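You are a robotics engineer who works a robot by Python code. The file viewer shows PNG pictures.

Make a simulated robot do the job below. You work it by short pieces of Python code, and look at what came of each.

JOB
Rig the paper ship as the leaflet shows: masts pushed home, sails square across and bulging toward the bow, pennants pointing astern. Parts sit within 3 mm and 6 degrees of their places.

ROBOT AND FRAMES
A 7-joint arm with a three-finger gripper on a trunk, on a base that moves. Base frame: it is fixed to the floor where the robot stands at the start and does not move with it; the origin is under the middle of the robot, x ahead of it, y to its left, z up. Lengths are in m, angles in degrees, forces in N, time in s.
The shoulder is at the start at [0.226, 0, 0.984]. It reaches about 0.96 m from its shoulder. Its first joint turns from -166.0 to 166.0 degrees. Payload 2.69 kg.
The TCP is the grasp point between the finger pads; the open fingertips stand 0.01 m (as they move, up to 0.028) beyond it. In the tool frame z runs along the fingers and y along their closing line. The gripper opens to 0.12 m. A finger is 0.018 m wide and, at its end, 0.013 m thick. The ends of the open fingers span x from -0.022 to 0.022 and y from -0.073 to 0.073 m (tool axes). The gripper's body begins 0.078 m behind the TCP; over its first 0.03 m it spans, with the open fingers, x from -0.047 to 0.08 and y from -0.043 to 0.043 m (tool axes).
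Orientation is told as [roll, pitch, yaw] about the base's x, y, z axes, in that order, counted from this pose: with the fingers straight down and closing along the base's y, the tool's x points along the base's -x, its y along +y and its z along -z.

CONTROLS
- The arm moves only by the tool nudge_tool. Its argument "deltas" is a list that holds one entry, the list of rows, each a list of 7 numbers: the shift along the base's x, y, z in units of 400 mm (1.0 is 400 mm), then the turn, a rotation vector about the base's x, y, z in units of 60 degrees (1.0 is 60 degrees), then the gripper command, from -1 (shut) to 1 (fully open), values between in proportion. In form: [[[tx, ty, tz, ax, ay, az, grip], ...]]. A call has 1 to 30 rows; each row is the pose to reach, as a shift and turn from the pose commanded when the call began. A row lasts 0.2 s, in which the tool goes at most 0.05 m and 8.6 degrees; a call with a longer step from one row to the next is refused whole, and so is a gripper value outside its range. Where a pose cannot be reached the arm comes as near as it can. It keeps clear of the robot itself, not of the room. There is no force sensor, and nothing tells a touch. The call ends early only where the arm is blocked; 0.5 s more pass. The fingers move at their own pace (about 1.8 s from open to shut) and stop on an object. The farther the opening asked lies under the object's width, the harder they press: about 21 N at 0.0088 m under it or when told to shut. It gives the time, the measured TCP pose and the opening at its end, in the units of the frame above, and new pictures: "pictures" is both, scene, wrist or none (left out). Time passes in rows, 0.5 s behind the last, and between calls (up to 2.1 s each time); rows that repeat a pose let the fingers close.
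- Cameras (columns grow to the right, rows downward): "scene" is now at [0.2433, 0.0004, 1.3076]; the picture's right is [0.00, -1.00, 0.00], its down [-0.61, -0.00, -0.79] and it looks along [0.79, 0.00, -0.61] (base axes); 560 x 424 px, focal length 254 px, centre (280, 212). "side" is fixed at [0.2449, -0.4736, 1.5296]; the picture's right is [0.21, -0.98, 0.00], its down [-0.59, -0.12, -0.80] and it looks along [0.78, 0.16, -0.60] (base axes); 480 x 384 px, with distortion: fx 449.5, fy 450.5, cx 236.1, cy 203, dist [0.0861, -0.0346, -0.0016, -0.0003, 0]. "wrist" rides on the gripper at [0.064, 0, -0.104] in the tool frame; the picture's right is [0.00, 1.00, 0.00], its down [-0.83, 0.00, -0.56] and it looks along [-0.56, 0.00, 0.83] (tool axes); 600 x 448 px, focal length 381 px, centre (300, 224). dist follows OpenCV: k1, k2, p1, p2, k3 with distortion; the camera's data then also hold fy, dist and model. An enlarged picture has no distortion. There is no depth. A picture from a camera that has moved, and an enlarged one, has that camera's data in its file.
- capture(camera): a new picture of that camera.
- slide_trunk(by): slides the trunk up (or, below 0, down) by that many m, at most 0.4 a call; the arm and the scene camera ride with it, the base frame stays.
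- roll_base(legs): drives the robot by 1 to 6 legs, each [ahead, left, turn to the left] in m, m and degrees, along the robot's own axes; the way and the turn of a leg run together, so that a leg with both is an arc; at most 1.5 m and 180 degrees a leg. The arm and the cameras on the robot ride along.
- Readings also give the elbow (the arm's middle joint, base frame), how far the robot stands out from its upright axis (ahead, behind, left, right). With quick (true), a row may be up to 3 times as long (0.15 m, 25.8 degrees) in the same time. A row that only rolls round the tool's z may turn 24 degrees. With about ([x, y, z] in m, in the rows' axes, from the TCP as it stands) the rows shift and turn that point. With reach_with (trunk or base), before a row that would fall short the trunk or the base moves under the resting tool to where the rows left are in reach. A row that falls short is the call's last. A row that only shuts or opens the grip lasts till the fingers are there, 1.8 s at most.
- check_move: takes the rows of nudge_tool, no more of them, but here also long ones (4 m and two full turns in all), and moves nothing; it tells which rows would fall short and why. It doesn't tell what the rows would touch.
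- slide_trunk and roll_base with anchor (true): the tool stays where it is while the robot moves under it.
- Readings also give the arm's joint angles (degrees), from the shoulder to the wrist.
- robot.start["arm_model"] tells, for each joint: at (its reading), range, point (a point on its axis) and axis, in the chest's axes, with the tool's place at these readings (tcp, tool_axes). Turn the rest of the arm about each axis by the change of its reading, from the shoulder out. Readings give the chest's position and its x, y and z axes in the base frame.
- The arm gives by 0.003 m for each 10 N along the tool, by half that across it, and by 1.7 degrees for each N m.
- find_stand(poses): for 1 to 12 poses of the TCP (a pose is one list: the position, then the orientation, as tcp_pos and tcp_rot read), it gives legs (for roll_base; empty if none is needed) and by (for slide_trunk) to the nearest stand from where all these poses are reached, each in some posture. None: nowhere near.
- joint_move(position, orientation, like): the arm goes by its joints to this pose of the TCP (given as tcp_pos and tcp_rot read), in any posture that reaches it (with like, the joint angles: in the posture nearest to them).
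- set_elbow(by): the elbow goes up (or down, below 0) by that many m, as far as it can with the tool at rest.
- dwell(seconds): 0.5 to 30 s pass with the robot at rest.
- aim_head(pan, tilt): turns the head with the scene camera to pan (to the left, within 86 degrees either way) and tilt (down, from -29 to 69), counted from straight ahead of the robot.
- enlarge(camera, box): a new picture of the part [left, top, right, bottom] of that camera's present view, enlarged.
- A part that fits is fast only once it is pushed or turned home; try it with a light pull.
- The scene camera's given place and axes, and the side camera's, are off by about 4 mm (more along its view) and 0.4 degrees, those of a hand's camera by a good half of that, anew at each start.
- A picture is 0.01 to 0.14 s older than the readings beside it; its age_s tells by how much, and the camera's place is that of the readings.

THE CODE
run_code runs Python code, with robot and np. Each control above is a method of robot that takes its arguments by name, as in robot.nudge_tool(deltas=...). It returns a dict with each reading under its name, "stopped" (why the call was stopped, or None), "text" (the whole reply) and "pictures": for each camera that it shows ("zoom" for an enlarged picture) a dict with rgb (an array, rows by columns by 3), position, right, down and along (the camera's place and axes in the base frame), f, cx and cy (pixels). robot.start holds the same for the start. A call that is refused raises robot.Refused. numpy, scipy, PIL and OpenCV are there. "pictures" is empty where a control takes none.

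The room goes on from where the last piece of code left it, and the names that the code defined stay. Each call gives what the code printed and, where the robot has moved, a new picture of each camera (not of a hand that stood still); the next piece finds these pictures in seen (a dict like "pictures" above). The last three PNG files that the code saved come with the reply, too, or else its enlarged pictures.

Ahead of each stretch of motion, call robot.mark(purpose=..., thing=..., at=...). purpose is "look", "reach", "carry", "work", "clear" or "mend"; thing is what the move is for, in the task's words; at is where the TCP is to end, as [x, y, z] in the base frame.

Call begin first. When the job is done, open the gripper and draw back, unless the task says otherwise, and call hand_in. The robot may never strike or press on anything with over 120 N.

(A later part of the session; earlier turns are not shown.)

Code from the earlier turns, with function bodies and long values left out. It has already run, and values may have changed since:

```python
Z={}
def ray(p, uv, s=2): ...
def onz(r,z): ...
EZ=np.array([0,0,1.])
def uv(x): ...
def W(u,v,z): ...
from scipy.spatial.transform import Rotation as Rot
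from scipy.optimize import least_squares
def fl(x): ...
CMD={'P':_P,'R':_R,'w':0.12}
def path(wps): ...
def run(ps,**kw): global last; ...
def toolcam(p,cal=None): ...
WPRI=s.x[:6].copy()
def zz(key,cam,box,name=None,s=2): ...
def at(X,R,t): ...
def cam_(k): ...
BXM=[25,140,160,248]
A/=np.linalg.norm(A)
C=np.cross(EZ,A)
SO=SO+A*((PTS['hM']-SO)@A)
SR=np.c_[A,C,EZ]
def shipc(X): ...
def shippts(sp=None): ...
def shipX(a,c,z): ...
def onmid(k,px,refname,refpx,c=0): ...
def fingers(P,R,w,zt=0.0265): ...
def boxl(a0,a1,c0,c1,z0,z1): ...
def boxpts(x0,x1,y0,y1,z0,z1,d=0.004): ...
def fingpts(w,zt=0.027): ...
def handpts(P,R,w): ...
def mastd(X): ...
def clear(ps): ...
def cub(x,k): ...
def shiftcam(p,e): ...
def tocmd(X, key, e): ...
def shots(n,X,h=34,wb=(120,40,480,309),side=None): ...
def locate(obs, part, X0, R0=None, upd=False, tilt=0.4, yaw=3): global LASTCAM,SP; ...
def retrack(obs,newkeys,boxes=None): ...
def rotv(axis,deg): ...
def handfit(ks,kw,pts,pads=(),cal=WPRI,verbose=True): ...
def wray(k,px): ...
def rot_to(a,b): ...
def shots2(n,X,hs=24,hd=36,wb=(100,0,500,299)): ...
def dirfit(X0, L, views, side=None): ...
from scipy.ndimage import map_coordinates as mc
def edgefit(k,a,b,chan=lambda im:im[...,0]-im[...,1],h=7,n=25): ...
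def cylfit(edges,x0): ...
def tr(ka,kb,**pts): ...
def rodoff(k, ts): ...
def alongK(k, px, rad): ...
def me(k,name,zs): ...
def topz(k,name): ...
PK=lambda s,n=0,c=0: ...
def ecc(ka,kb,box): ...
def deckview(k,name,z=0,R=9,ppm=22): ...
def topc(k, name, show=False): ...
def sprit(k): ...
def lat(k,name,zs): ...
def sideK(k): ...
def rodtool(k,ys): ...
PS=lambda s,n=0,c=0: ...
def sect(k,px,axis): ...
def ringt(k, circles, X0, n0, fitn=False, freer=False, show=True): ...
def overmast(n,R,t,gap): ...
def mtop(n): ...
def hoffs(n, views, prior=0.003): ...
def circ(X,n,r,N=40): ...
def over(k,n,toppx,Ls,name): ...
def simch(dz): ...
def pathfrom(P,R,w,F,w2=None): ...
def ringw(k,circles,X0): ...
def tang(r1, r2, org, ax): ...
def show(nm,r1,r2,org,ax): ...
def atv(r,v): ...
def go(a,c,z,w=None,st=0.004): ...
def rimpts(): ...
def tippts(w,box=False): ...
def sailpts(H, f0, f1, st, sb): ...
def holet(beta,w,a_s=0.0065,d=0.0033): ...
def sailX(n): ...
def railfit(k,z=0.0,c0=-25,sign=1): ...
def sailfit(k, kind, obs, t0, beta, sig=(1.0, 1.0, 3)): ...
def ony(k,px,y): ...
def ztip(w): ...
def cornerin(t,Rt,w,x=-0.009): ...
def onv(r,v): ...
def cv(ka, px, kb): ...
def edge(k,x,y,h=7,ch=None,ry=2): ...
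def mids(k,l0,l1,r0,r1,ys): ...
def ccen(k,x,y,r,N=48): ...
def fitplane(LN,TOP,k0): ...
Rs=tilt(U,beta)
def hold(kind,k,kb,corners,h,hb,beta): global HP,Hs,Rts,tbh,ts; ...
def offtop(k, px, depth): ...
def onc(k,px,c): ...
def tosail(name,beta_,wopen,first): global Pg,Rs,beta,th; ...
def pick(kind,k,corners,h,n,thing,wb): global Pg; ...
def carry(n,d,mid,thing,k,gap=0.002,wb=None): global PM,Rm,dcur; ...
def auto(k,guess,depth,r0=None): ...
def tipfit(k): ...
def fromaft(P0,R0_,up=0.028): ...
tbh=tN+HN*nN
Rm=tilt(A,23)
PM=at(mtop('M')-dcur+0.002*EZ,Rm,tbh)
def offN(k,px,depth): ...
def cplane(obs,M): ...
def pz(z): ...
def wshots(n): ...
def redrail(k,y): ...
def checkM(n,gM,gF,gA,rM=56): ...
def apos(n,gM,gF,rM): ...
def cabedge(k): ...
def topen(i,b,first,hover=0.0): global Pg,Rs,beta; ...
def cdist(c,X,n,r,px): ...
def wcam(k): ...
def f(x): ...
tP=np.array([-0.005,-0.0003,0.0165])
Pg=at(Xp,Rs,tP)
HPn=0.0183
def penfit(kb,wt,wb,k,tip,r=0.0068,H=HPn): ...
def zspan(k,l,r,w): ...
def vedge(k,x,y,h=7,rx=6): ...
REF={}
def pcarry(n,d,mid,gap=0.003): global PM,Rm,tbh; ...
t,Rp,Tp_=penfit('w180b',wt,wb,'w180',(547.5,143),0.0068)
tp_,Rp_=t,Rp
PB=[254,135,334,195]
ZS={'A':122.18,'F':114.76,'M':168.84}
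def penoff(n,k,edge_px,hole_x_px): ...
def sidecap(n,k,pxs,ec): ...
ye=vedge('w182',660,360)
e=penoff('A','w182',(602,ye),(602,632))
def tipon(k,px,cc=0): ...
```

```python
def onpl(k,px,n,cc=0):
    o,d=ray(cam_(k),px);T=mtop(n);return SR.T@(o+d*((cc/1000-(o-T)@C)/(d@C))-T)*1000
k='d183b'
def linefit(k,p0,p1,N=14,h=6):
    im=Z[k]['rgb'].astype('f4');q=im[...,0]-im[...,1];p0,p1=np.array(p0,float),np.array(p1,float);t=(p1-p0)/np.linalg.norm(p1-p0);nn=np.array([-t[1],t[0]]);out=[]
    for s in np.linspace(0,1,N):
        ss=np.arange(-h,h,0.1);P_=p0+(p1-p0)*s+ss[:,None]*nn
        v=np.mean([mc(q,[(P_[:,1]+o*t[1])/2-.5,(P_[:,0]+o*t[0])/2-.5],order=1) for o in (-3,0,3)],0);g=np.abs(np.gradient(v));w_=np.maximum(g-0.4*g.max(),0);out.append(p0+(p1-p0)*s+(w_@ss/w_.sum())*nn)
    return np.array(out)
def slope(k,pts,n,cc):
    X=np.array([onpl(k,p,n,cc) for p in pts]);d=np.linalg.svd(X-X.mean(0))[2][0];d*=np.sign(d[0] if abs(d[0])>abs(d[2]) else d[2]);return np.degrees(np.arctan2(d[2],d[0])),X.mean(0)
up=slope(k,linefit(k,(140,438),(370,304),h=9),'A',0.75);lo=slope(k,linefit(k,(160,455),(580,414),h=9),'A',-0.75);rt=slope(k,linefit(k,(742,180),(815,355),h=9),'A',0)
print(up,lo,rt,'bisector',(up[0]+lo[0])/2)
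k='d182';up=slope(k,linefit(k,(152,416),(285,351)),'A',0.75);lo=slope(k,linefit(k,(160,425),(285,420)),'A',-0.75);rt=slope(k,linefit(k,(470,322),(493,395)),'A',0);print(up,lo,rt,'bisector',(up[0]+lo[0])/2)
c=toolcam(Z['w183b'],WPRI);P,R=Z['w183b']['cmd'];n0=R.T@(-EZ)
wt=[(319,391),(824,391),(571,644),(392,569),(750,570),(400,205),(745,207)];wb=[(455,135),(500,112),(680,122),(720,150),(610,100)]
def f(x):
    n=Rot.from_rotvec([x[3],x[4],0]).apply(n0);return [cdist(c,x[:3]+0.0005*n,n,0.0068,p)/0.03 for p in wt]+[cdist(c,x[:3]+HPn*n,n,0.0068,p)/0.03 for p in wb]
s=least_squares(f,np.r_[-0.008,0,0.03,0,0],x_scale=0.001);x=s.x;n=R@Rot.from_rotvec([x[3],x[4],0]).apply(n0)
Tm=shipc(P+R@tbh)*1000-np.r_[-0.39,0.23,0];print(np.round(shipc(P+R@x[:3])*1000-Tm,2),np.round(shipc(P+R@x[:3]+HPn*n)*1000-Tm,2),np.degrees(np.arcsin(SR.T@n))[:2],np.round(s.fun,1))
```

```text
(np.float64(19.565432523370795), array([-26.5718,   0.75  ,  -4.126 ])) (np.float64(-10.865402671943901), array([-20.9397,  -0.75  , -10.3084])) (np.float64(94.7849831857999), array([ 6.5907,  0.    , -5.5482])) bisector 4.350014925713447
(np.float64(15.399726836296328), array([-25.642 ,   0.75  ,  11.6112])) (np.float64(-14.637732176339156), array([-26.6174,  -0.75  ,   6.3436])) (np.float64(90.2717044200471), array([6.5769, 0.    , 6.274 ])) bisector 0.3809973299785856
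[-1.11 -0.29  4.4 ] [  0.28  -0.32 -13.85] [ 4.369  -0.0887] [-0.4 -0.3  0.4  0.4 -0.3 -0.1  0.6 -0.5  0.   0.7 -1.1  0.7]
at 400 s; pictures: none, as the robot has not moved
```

```python
P0=CMD['P'].copy()
ps=topen(2,16,[(P0+0.022*EZ,Rm),(P0+0.028*EZ-0.05*C,Rm),(P0+0.022*EZ-0.09*C+0.045*A,Rm),(P0+0.01*EZ-0.105*C+0.19*A,Rm)],hover=0.01)
ps=[(P0+0.014*EZ,Rm,0.024)]+ps
print([(np.round(shipc(p[0])*1000)).astype(int).tolist() for p in ps])
robot.mark(purpose='reach',thing='pennant',at=fl(Pg))
run(ps)
zz('w184','wrist',[200,60,400,209],'w184.png');zz('d184','side',BXM,'d184.png');zz('d184b','side',[18,180,50,206],'d184b.png')
print([topc('d184',n) for n in 'MF'])
```

```text
sim: n 20 q [ 120.   90.  -82.  108.  108. -101.   81.] elbow [ 0.8272 -0.2621  1.0377] min elbow z 1.038 leaf 0.111 err 0.0000 wrist top 1.296 margin 10
hand: leaflet 0.080 masts mm {'A': np.float64(30.6), 'M': np.float64(46.6), 'F': np.float64(69.9)} lowest z 0.8307
every row is in reach
[[-78, 2, 199], [-78, -21, 209], [-65, -59, 211], [-32, -88, 207], [13, -93, 203], [57, -97, 199], [102, -102, 196], [143, -116, 187], [183, -133, 176], [223, -150, 166], [263, -167, 155], [304, -184, 145], [344, -201, 134], [384, -217, 123], [424, -234, 113], [464, -251, 102], [504, -268, 92], [544, -285, 81], [567, -309, 54], [586, -335, 22], [586, -335, 2]]
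t 404.4 tcp [0.8687 0.0804 0.8612] dev mm(u,v,z) [-0.1  0.6 -1.5] rot dev 0.12 w 0.0243 q [119.9, 89.1, -81.9, 108.1, 107.7, -100.8, 81.1] elbow [ 0.8273 -0.2616  1.0346] chest z 1.0368 stopped None
[(-0.65, -0.22), (-0.45, 0.41)]
at 404 s; pictures: scene, wrist, side, w184.png, d184.png, d184b.png
```

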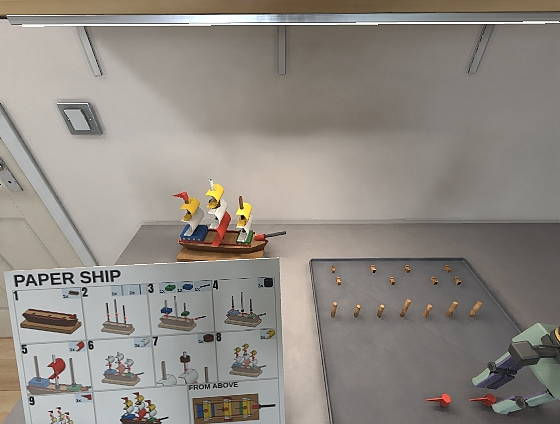

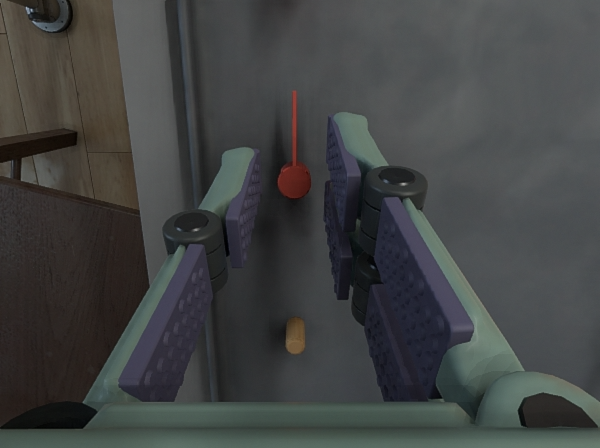

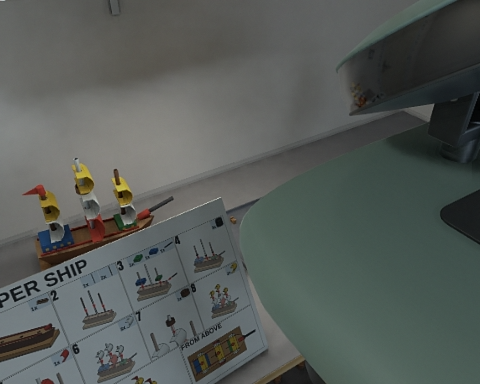

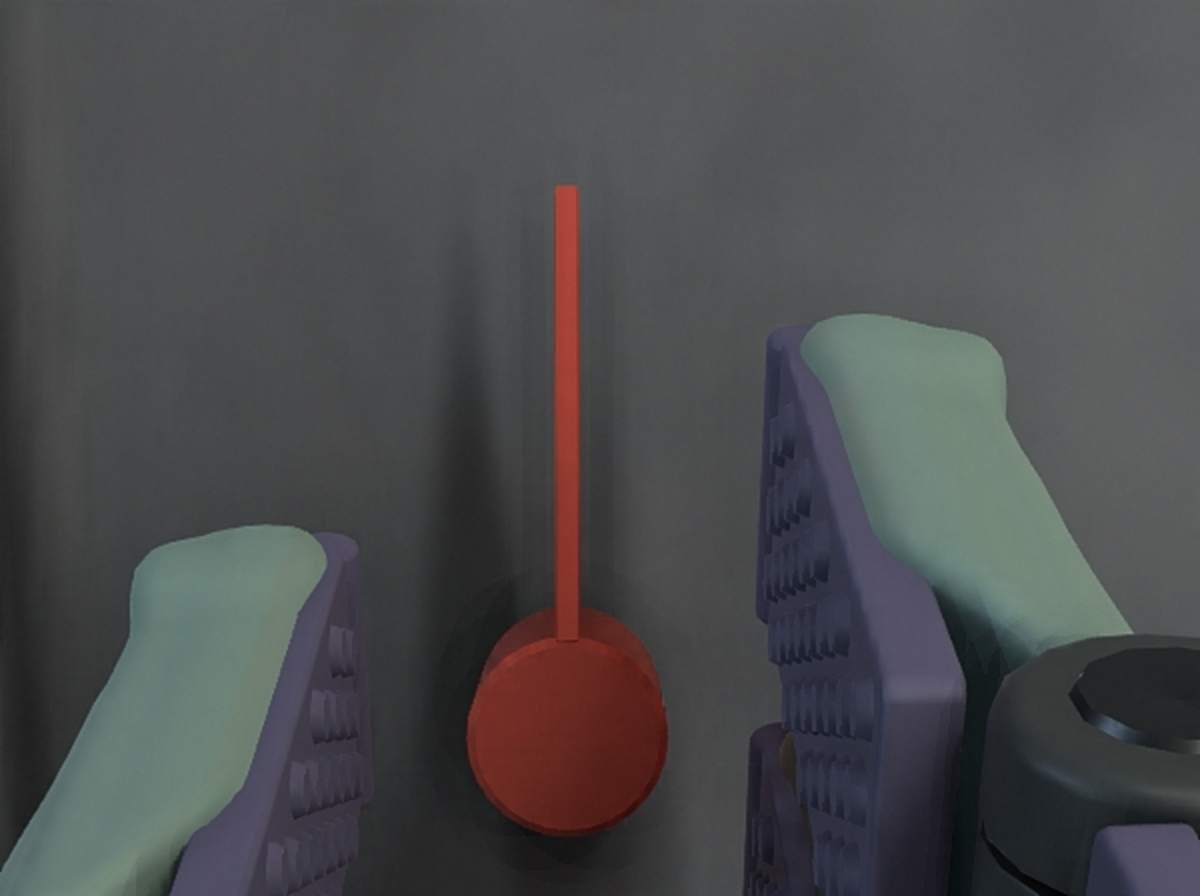

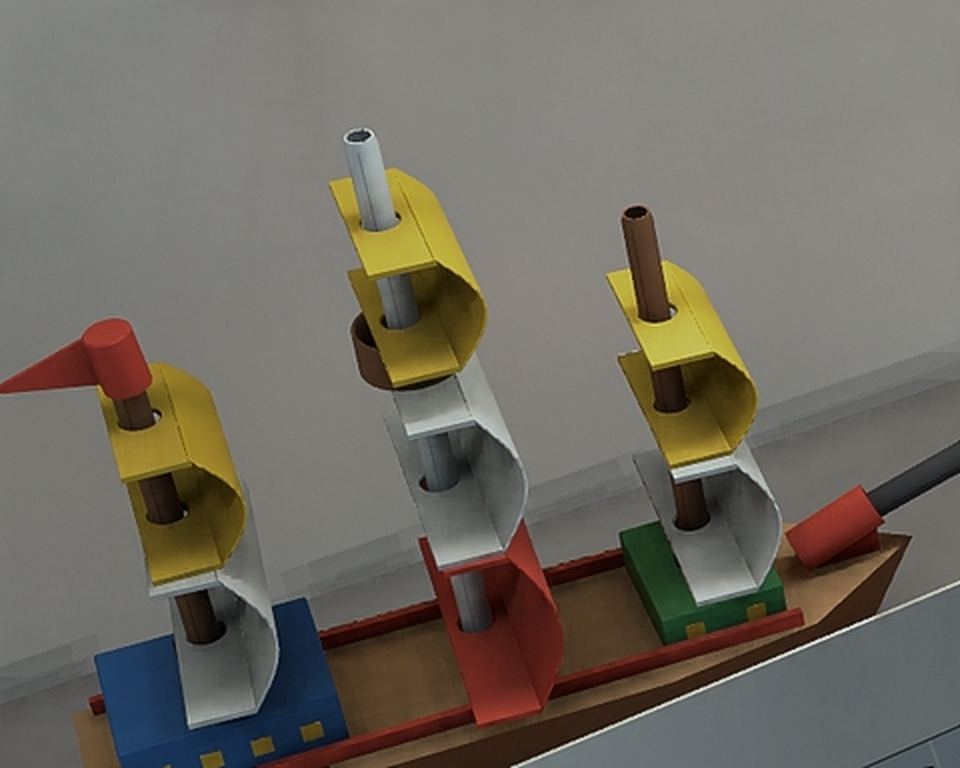

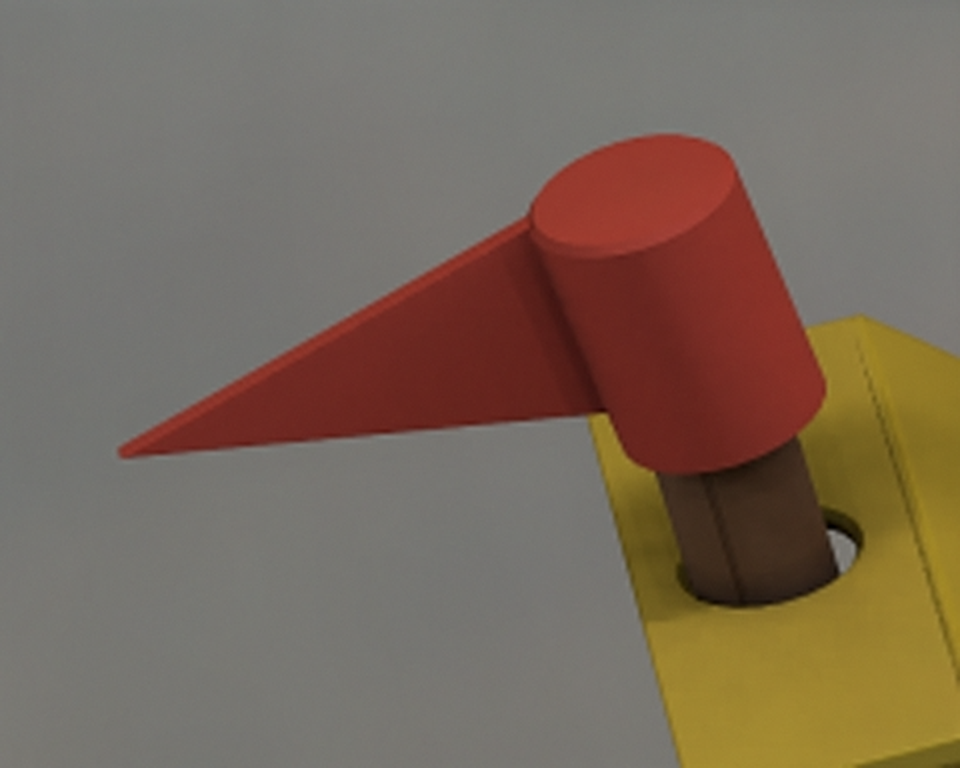

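```python
def pengrab(k,ctr,rad,n):
    global Pg
    pts=[(ctr[0]+rad*np.cos(t),ctr[1]+rad*0.995*np.sin(t)) for t in np.arange(0,6.2,np.pi/2)]
    t,_=ringt(k,[(0.0068,0.0005,pts)],[-0.009,0,0.031],Rs.T@(-EZ));X=CMD['P']+Rs@t;print(uv(X))
    X=onz(wray(k,ctr),0.5*(X[2]+0.8298));Pg=at(X,Rs,tP);print((uv(Pg)-uv(CMD['P']))*1000)
    robot.mark(purpose='reach',thing='pennant',at=fl(Pg))
    run(path([(Pg+0.005*EZ,Rs,None),(Pg,Rs,None),(Pg,Rs,0.0105)]))
    P1=Pg+0.028*EZ;robot.mark(purpose='carry',thing='pennant',at=fl(P1))
    run([(Pg+z*EZ,Rs,0.0105) for z in (0.005,0.015,0.028)])
    zz('w%d'%n,'wrist',[200,70,400,219],'w%d.png'%n);zz('w%db'%n,'wrist',[254,160,334,220],'w%db.png'%n)
pengrab('w184',(567.5,737),100.2,185)
```

```text
ring tool mm [-7.81  0.13 32.36] axis [-0.276  0.     0.961] max res mm 0.03
[0.8673 0.0799 0.8295]
[ -1.8944   0.4366 -15.8613]
t 405.8 tcp [0.866  0.0789 0.8457] dev mm(u,v,z) [-0.9 -1.3 -1.2] rot dev 0.14 w 0.0139 q [119.7, 85.0, -80.8, 108.8, 104.2, -103.0, 82.0] elbow [ 0.8252 -0.2592  1.0072] chest z 1.0348 stopped None
t 406.8 tcp [0.8659 0.0802 0.8747] dev mm(u,v,z) [-0.9 -0.1 -0.2] rot dev 0.14 w 0.0139 q [119.8, 89.8, -80.6, 108.3, 108.7, -101.6, 81.8] elbow [ 0.8298 -0.2625  1.0433] chest z 1.0389 stopped None
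at 407 s; pictures: scene, wrist, side, w185.png, w185b.png
```

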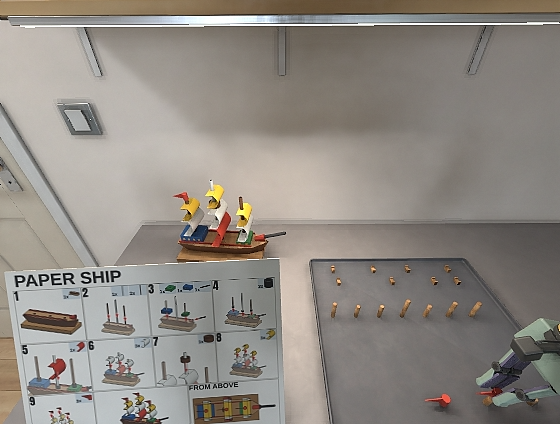

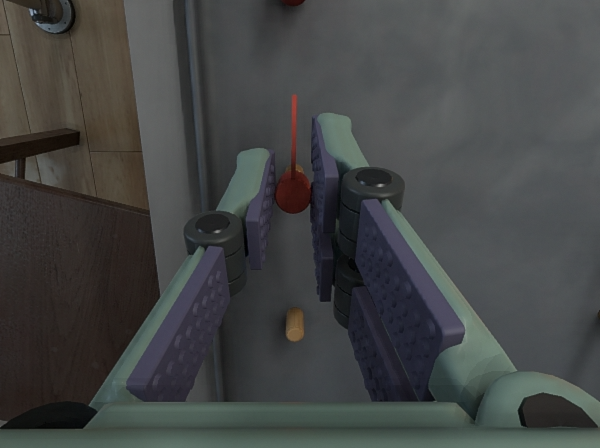

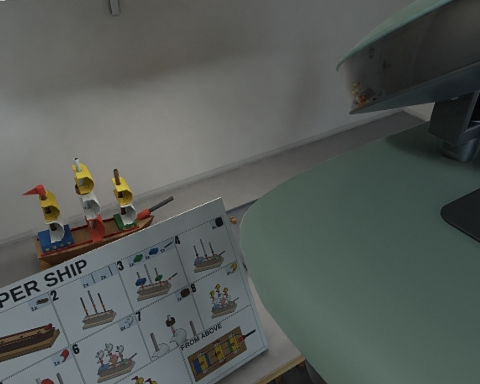

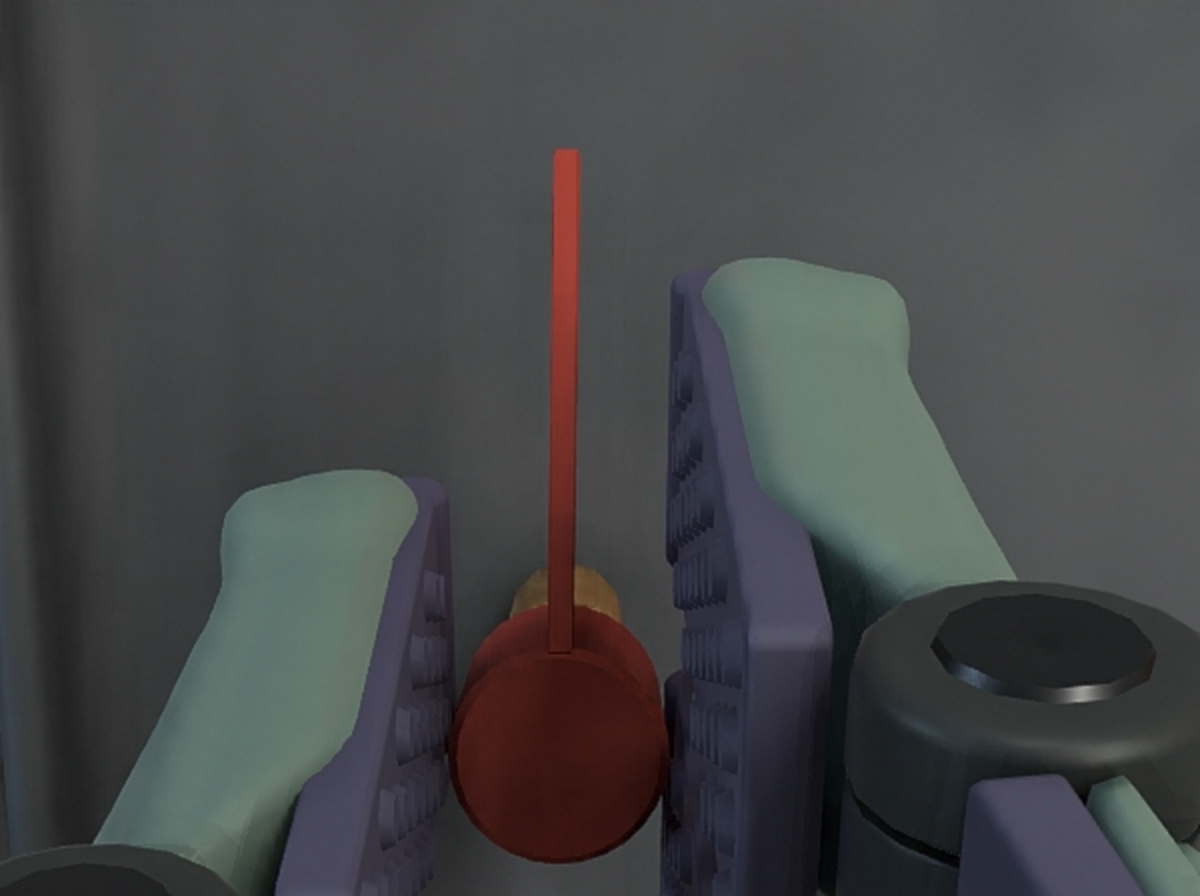

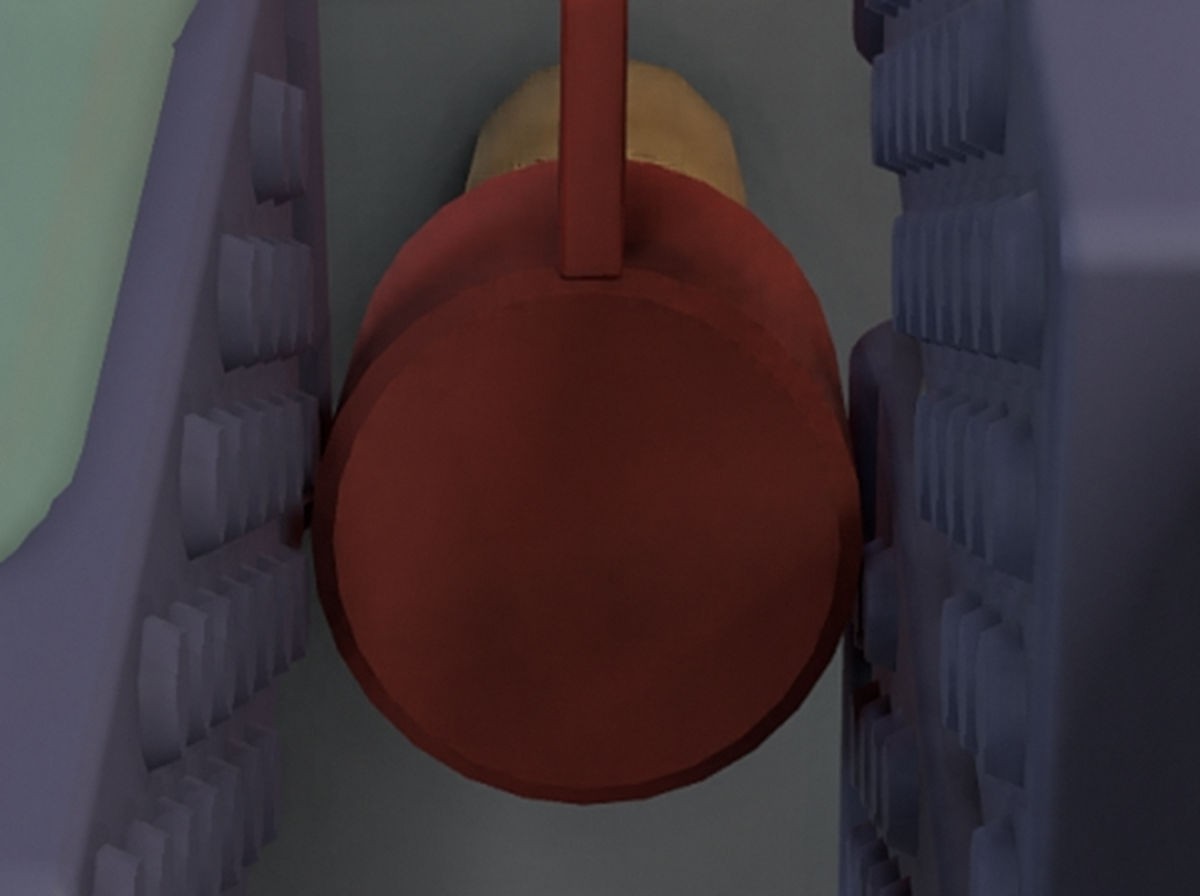

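```python
wt=[(311,533),(863,533),(585,805),(388,724),(783,727),(400,334),(775,335)];wb=[(467,191),(730,196),(400,247),(790,255),(550,160),(635,160)]
tp_,Rp_,Tp_=penfit('w185b',wt,wb,'w185',(567,150))
ps=pcarry('F',(0.0,-1.3,-2.6),[lambda P:W(0.70,0.28,0.985),lambda P:P+0.13*A-0.04*C+0.004*EZ,lambda P:P+0.04*A+0.008*EZ,lambda P:P+0.012*A+0.008*EZ])
robot.mark(purpose='carry',thing='pennant',at=fl(PM-0.005*EZ))
run(ps)
FB=[85,145,150,197]
zz('w186','wrist',PB,'w186.png');zz('d186','side',FB,'d186.png')
```

```text
top [-5.05 -0.21 16.66] roll,pitch,yaw vs tray [-0.35 -1.31 -0.96] flag 35.5 res 1.2
sim: n 18 q [ 36. 110. -80.  73. 119. -92. 138.] elbow [0.6641 0.1794 1.1694] min elbow z 1.064 leaf 0.173 err 0.0000 wrist top 1.282 margin 12
hand: leaflet 0.162 masts mm {'A': np.float64(118.1), 'M': np.float64(38.4), 'F': np.float64(12.1)} lowest z 0.8729
every row is in reach
[[563, -317, 9], [535, -289, 22], [507, -261, 36], [480, -234, 49], [452, -206, 63], [424, -178, 76], [396, -151, 90], [361, -131, 102], [327, -111, 114], [293, -91, 126], [258, -71, 138], [224, -51, 150], [189, -32, 158], [151, -16, 160], [113, 1, 161], [72, 2, 161], [72, 2, 157], [72, 2, 154]]
t 410.8 tcp [0.389  0.4661 1.0491] dev mm(u,v,z) [-1.2 -0.1 -0.7] rot dev 0.21 w 0.0139 q [35.4, 111.1, -80.5, 72.6, 119.4, -92.0, 137.8] elbow [0.6609 0.1782 1.171 ] chest z 1.0376 stopped None
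at 411 s; pictures: scene, wrist, side, w186.png, d186.png
```

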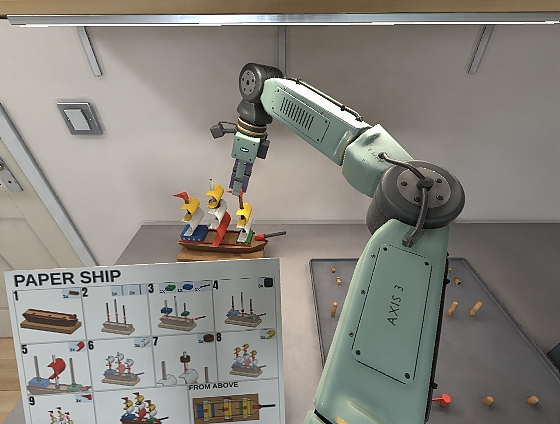

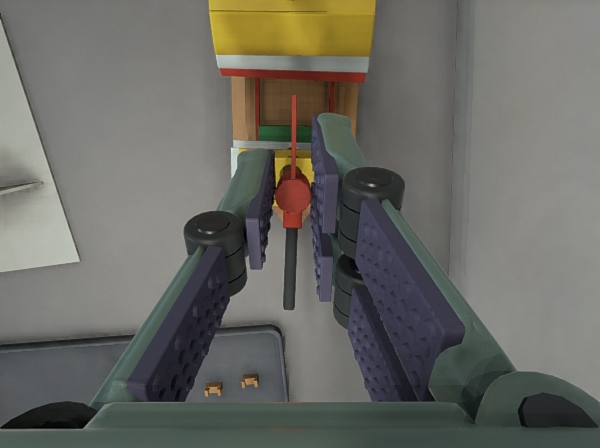

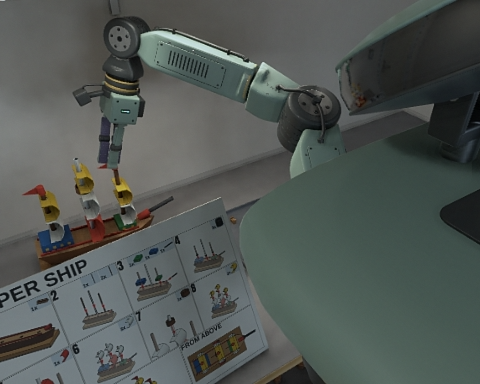

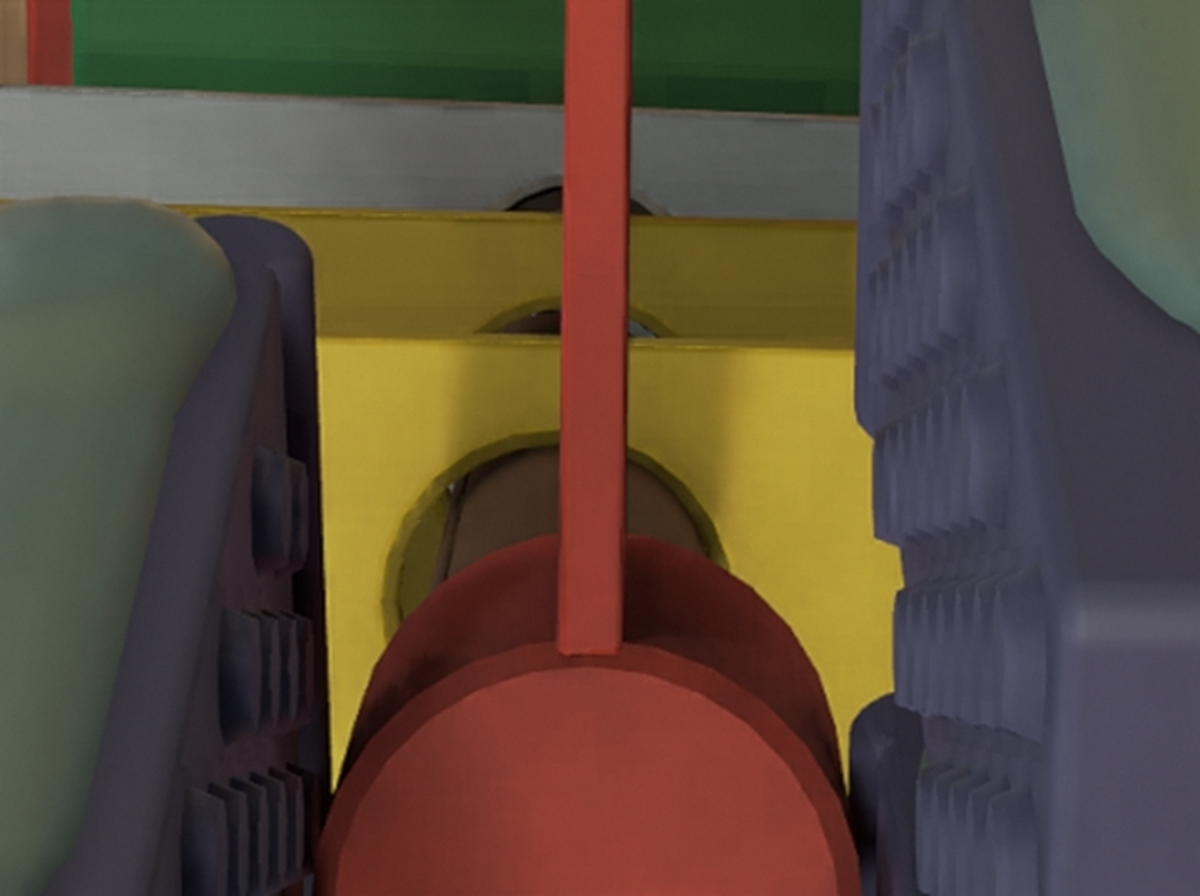

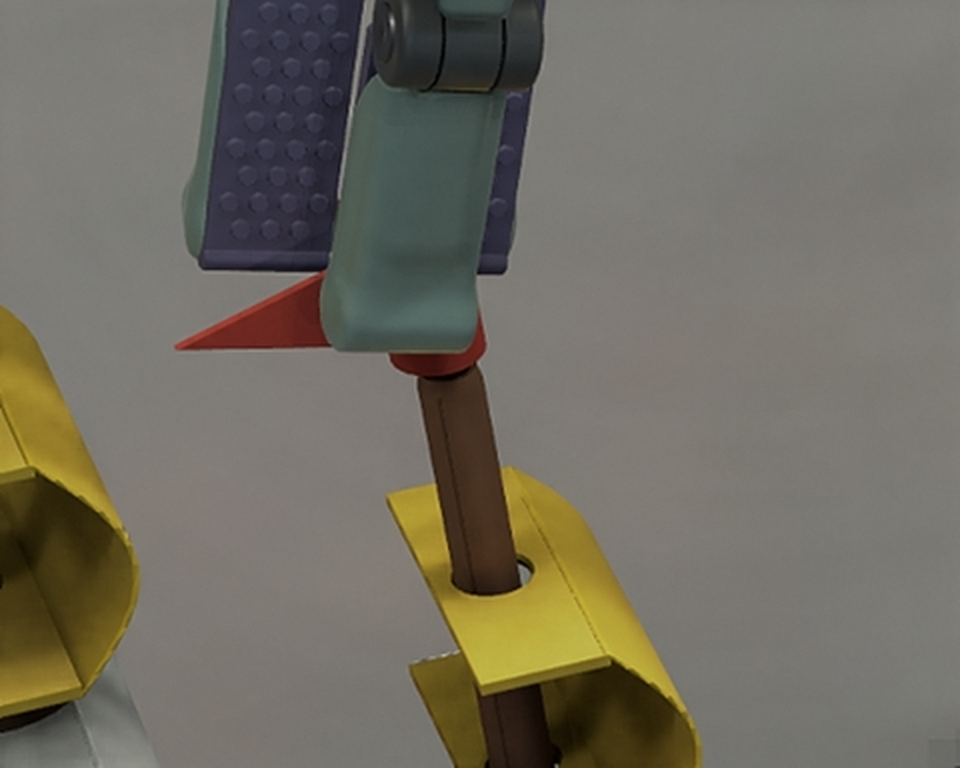

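```python
def penoff2(n,k,edge_px,mid_px):
    z=SO[2]+ZS[n]/1000;E_=shipc(onz(wray(k,edge_px),z))*1000;am=E_[0]+REF[n][0]
    o,d=wray(k,mid_px);X=shipc(o+d*((am/1000-shipc(o)[0])/(d@A)))*1000
    P,R=Z[k]['cmd'];B=shipc(P+R@tbh)*1000;e=np.array([B[0]-am,B[1]-X[1]]);print('wrist: cap off (a,c)',np.round(e,2),'mid z',round(X[2]),'cap z',round(B[2],1));return e
ye=vedge('w186',680,347);print(ye,edge('w186',440,545),edge('w186',709,545))
e=penoff2('F','w186',(576,ye-2),(576,545))
sidecap('F','d186',[(392,361),(405,373),(428,376),(455,373),(476,363),(485,347)],e[1])
```

```text
347.5288677442739 440.7564185171507 710.4977622680768
wrist: cap off (a,c) [-1.79  1.09] mid z 99 cap z 153.5
side: a off -0.74 gap 2.28 [-0.13  0.06 -0.14  0.09  0.07 -0.2 ]
at 411 s; pictures: a.png
```

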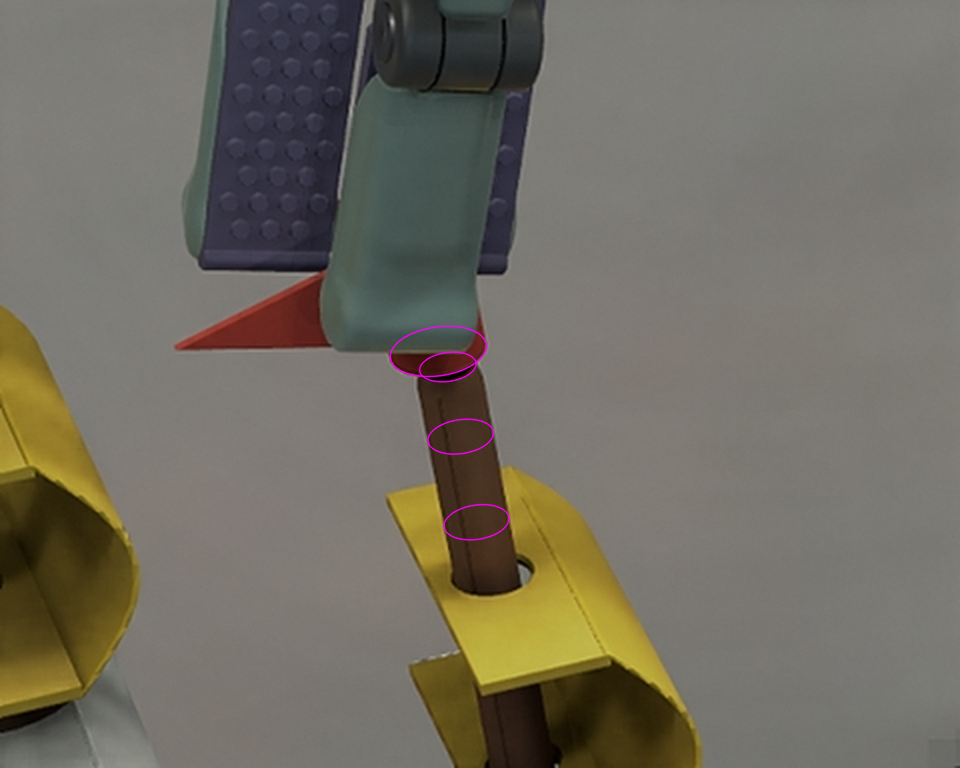

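```python
REF['F'][0]=8.3;w=CMD['w'];P=CMD['P']+0.0008*A-0.00075*C
run([(P-0.0005*EZ,Rm,w),(P-0.0025*EZ,Rm,w),(P-0.0045*EZ,Rm,w)])
zz('w187','wrist',PB,'w187.png');zz('d187','side',FB,'d187.png')
```

```text
t 411.7 tcp [0.3903 0.4643 1.0447] dev mm(u,v,z) [-0.7 -1.  -0.6] rot dev 0.21 w 0.0139 q [35.9, 110.7, -80.5, 73.5, 119.2, -91.6, 138.0] elbow [0.6642 0.1765 1.1698] chest z 1.0376 stopped None
at 412 s; pictures: scene, wrist, side, w187.png, d187.png
```

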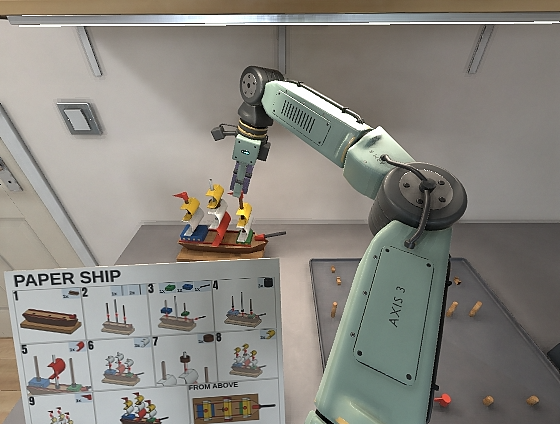

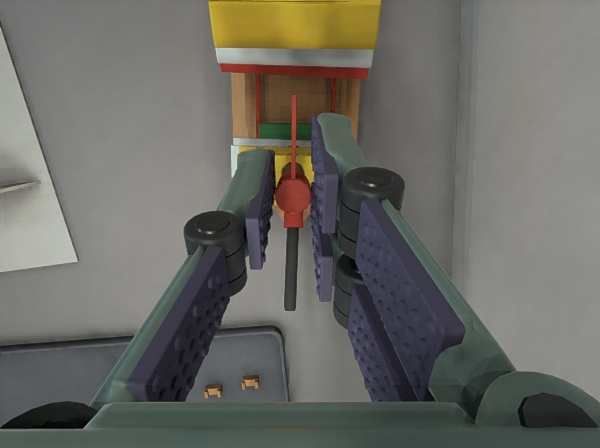

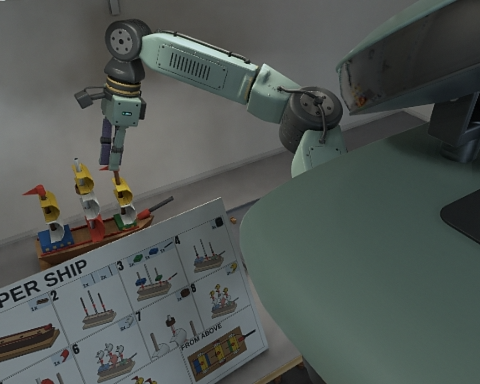

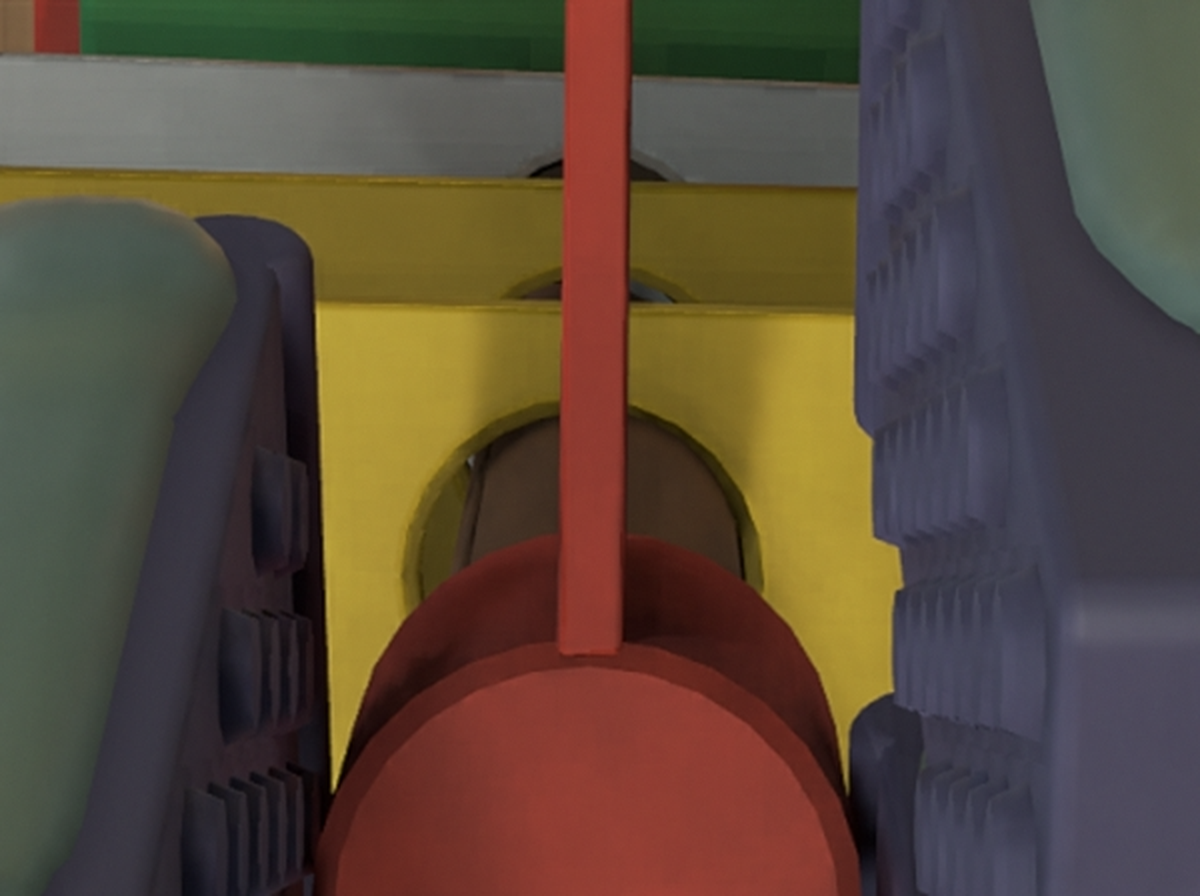

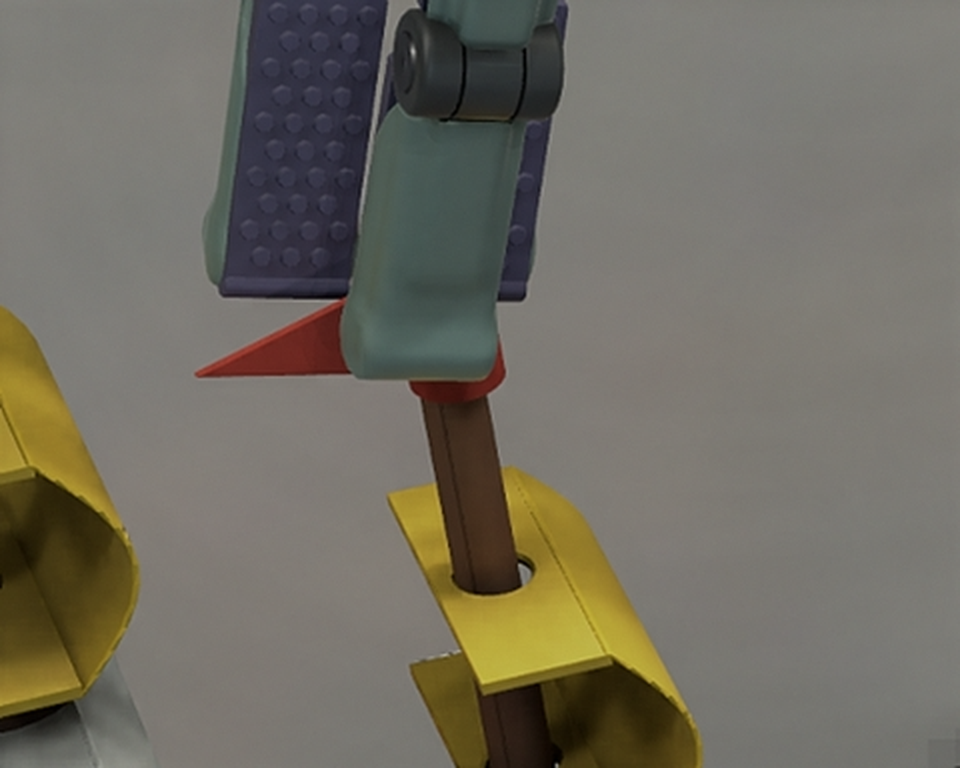

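```python
ye=vedge('w187',680,313);e=penoff2('F','w187',(600,ye-2),((edge('w187',461,540)+edge('w187',738,540))/2,540))
sidecap('F','d187',[(411,388),(424,400),(447,403),(474,400),(495,390),(504,374)],e[1])
def medge(k,l0,l1,r0,r1,ys):return np.round(mids(k,l0,l1,r0,r1,ys)[:,0],2)
for k in ('d186','d187'):print(medge(k,(426,420),(443,520),(490,420),(508,520),(430,450,470,500,520)))
run([(CMD['P'],Rm,0.019)])
zz('w188','wrist',[200,70,400,219],'w188.png');zz('d188','side',FB,'d188.png')
print(medge('d188',(426,420),(443,520),(490,420),(508,520),(500,520)))
```

```text
wrist: cap off (a,c) [0.65 0.1 ] mid z 109 cap z 149.0
side: a off 1.06 gap -2.28 [-0.1   0.07 -0.15  0.08  0.08 -0.18]
[459.32 463.16 466.9  472.42 476.21]
[459.92 463.77 467.4  472.97 476.78]
t 412.3 tcp [0.3901 0.4642 1.0445] dev mm(u,v,z) [-0.9 -1.1 -0.8] rot dev 0.21 w 0.0183 q [35.9, 110.6, -80.5, 73.5, 119.2, -91.6, 138.1] elbow [0.6642 0.1765 1.1698] chest z 1.0376 stopped None
[472.41 476.17]
at 412 s; pictures: scene, wrist, side, a.png, w188.png, d188.png
```

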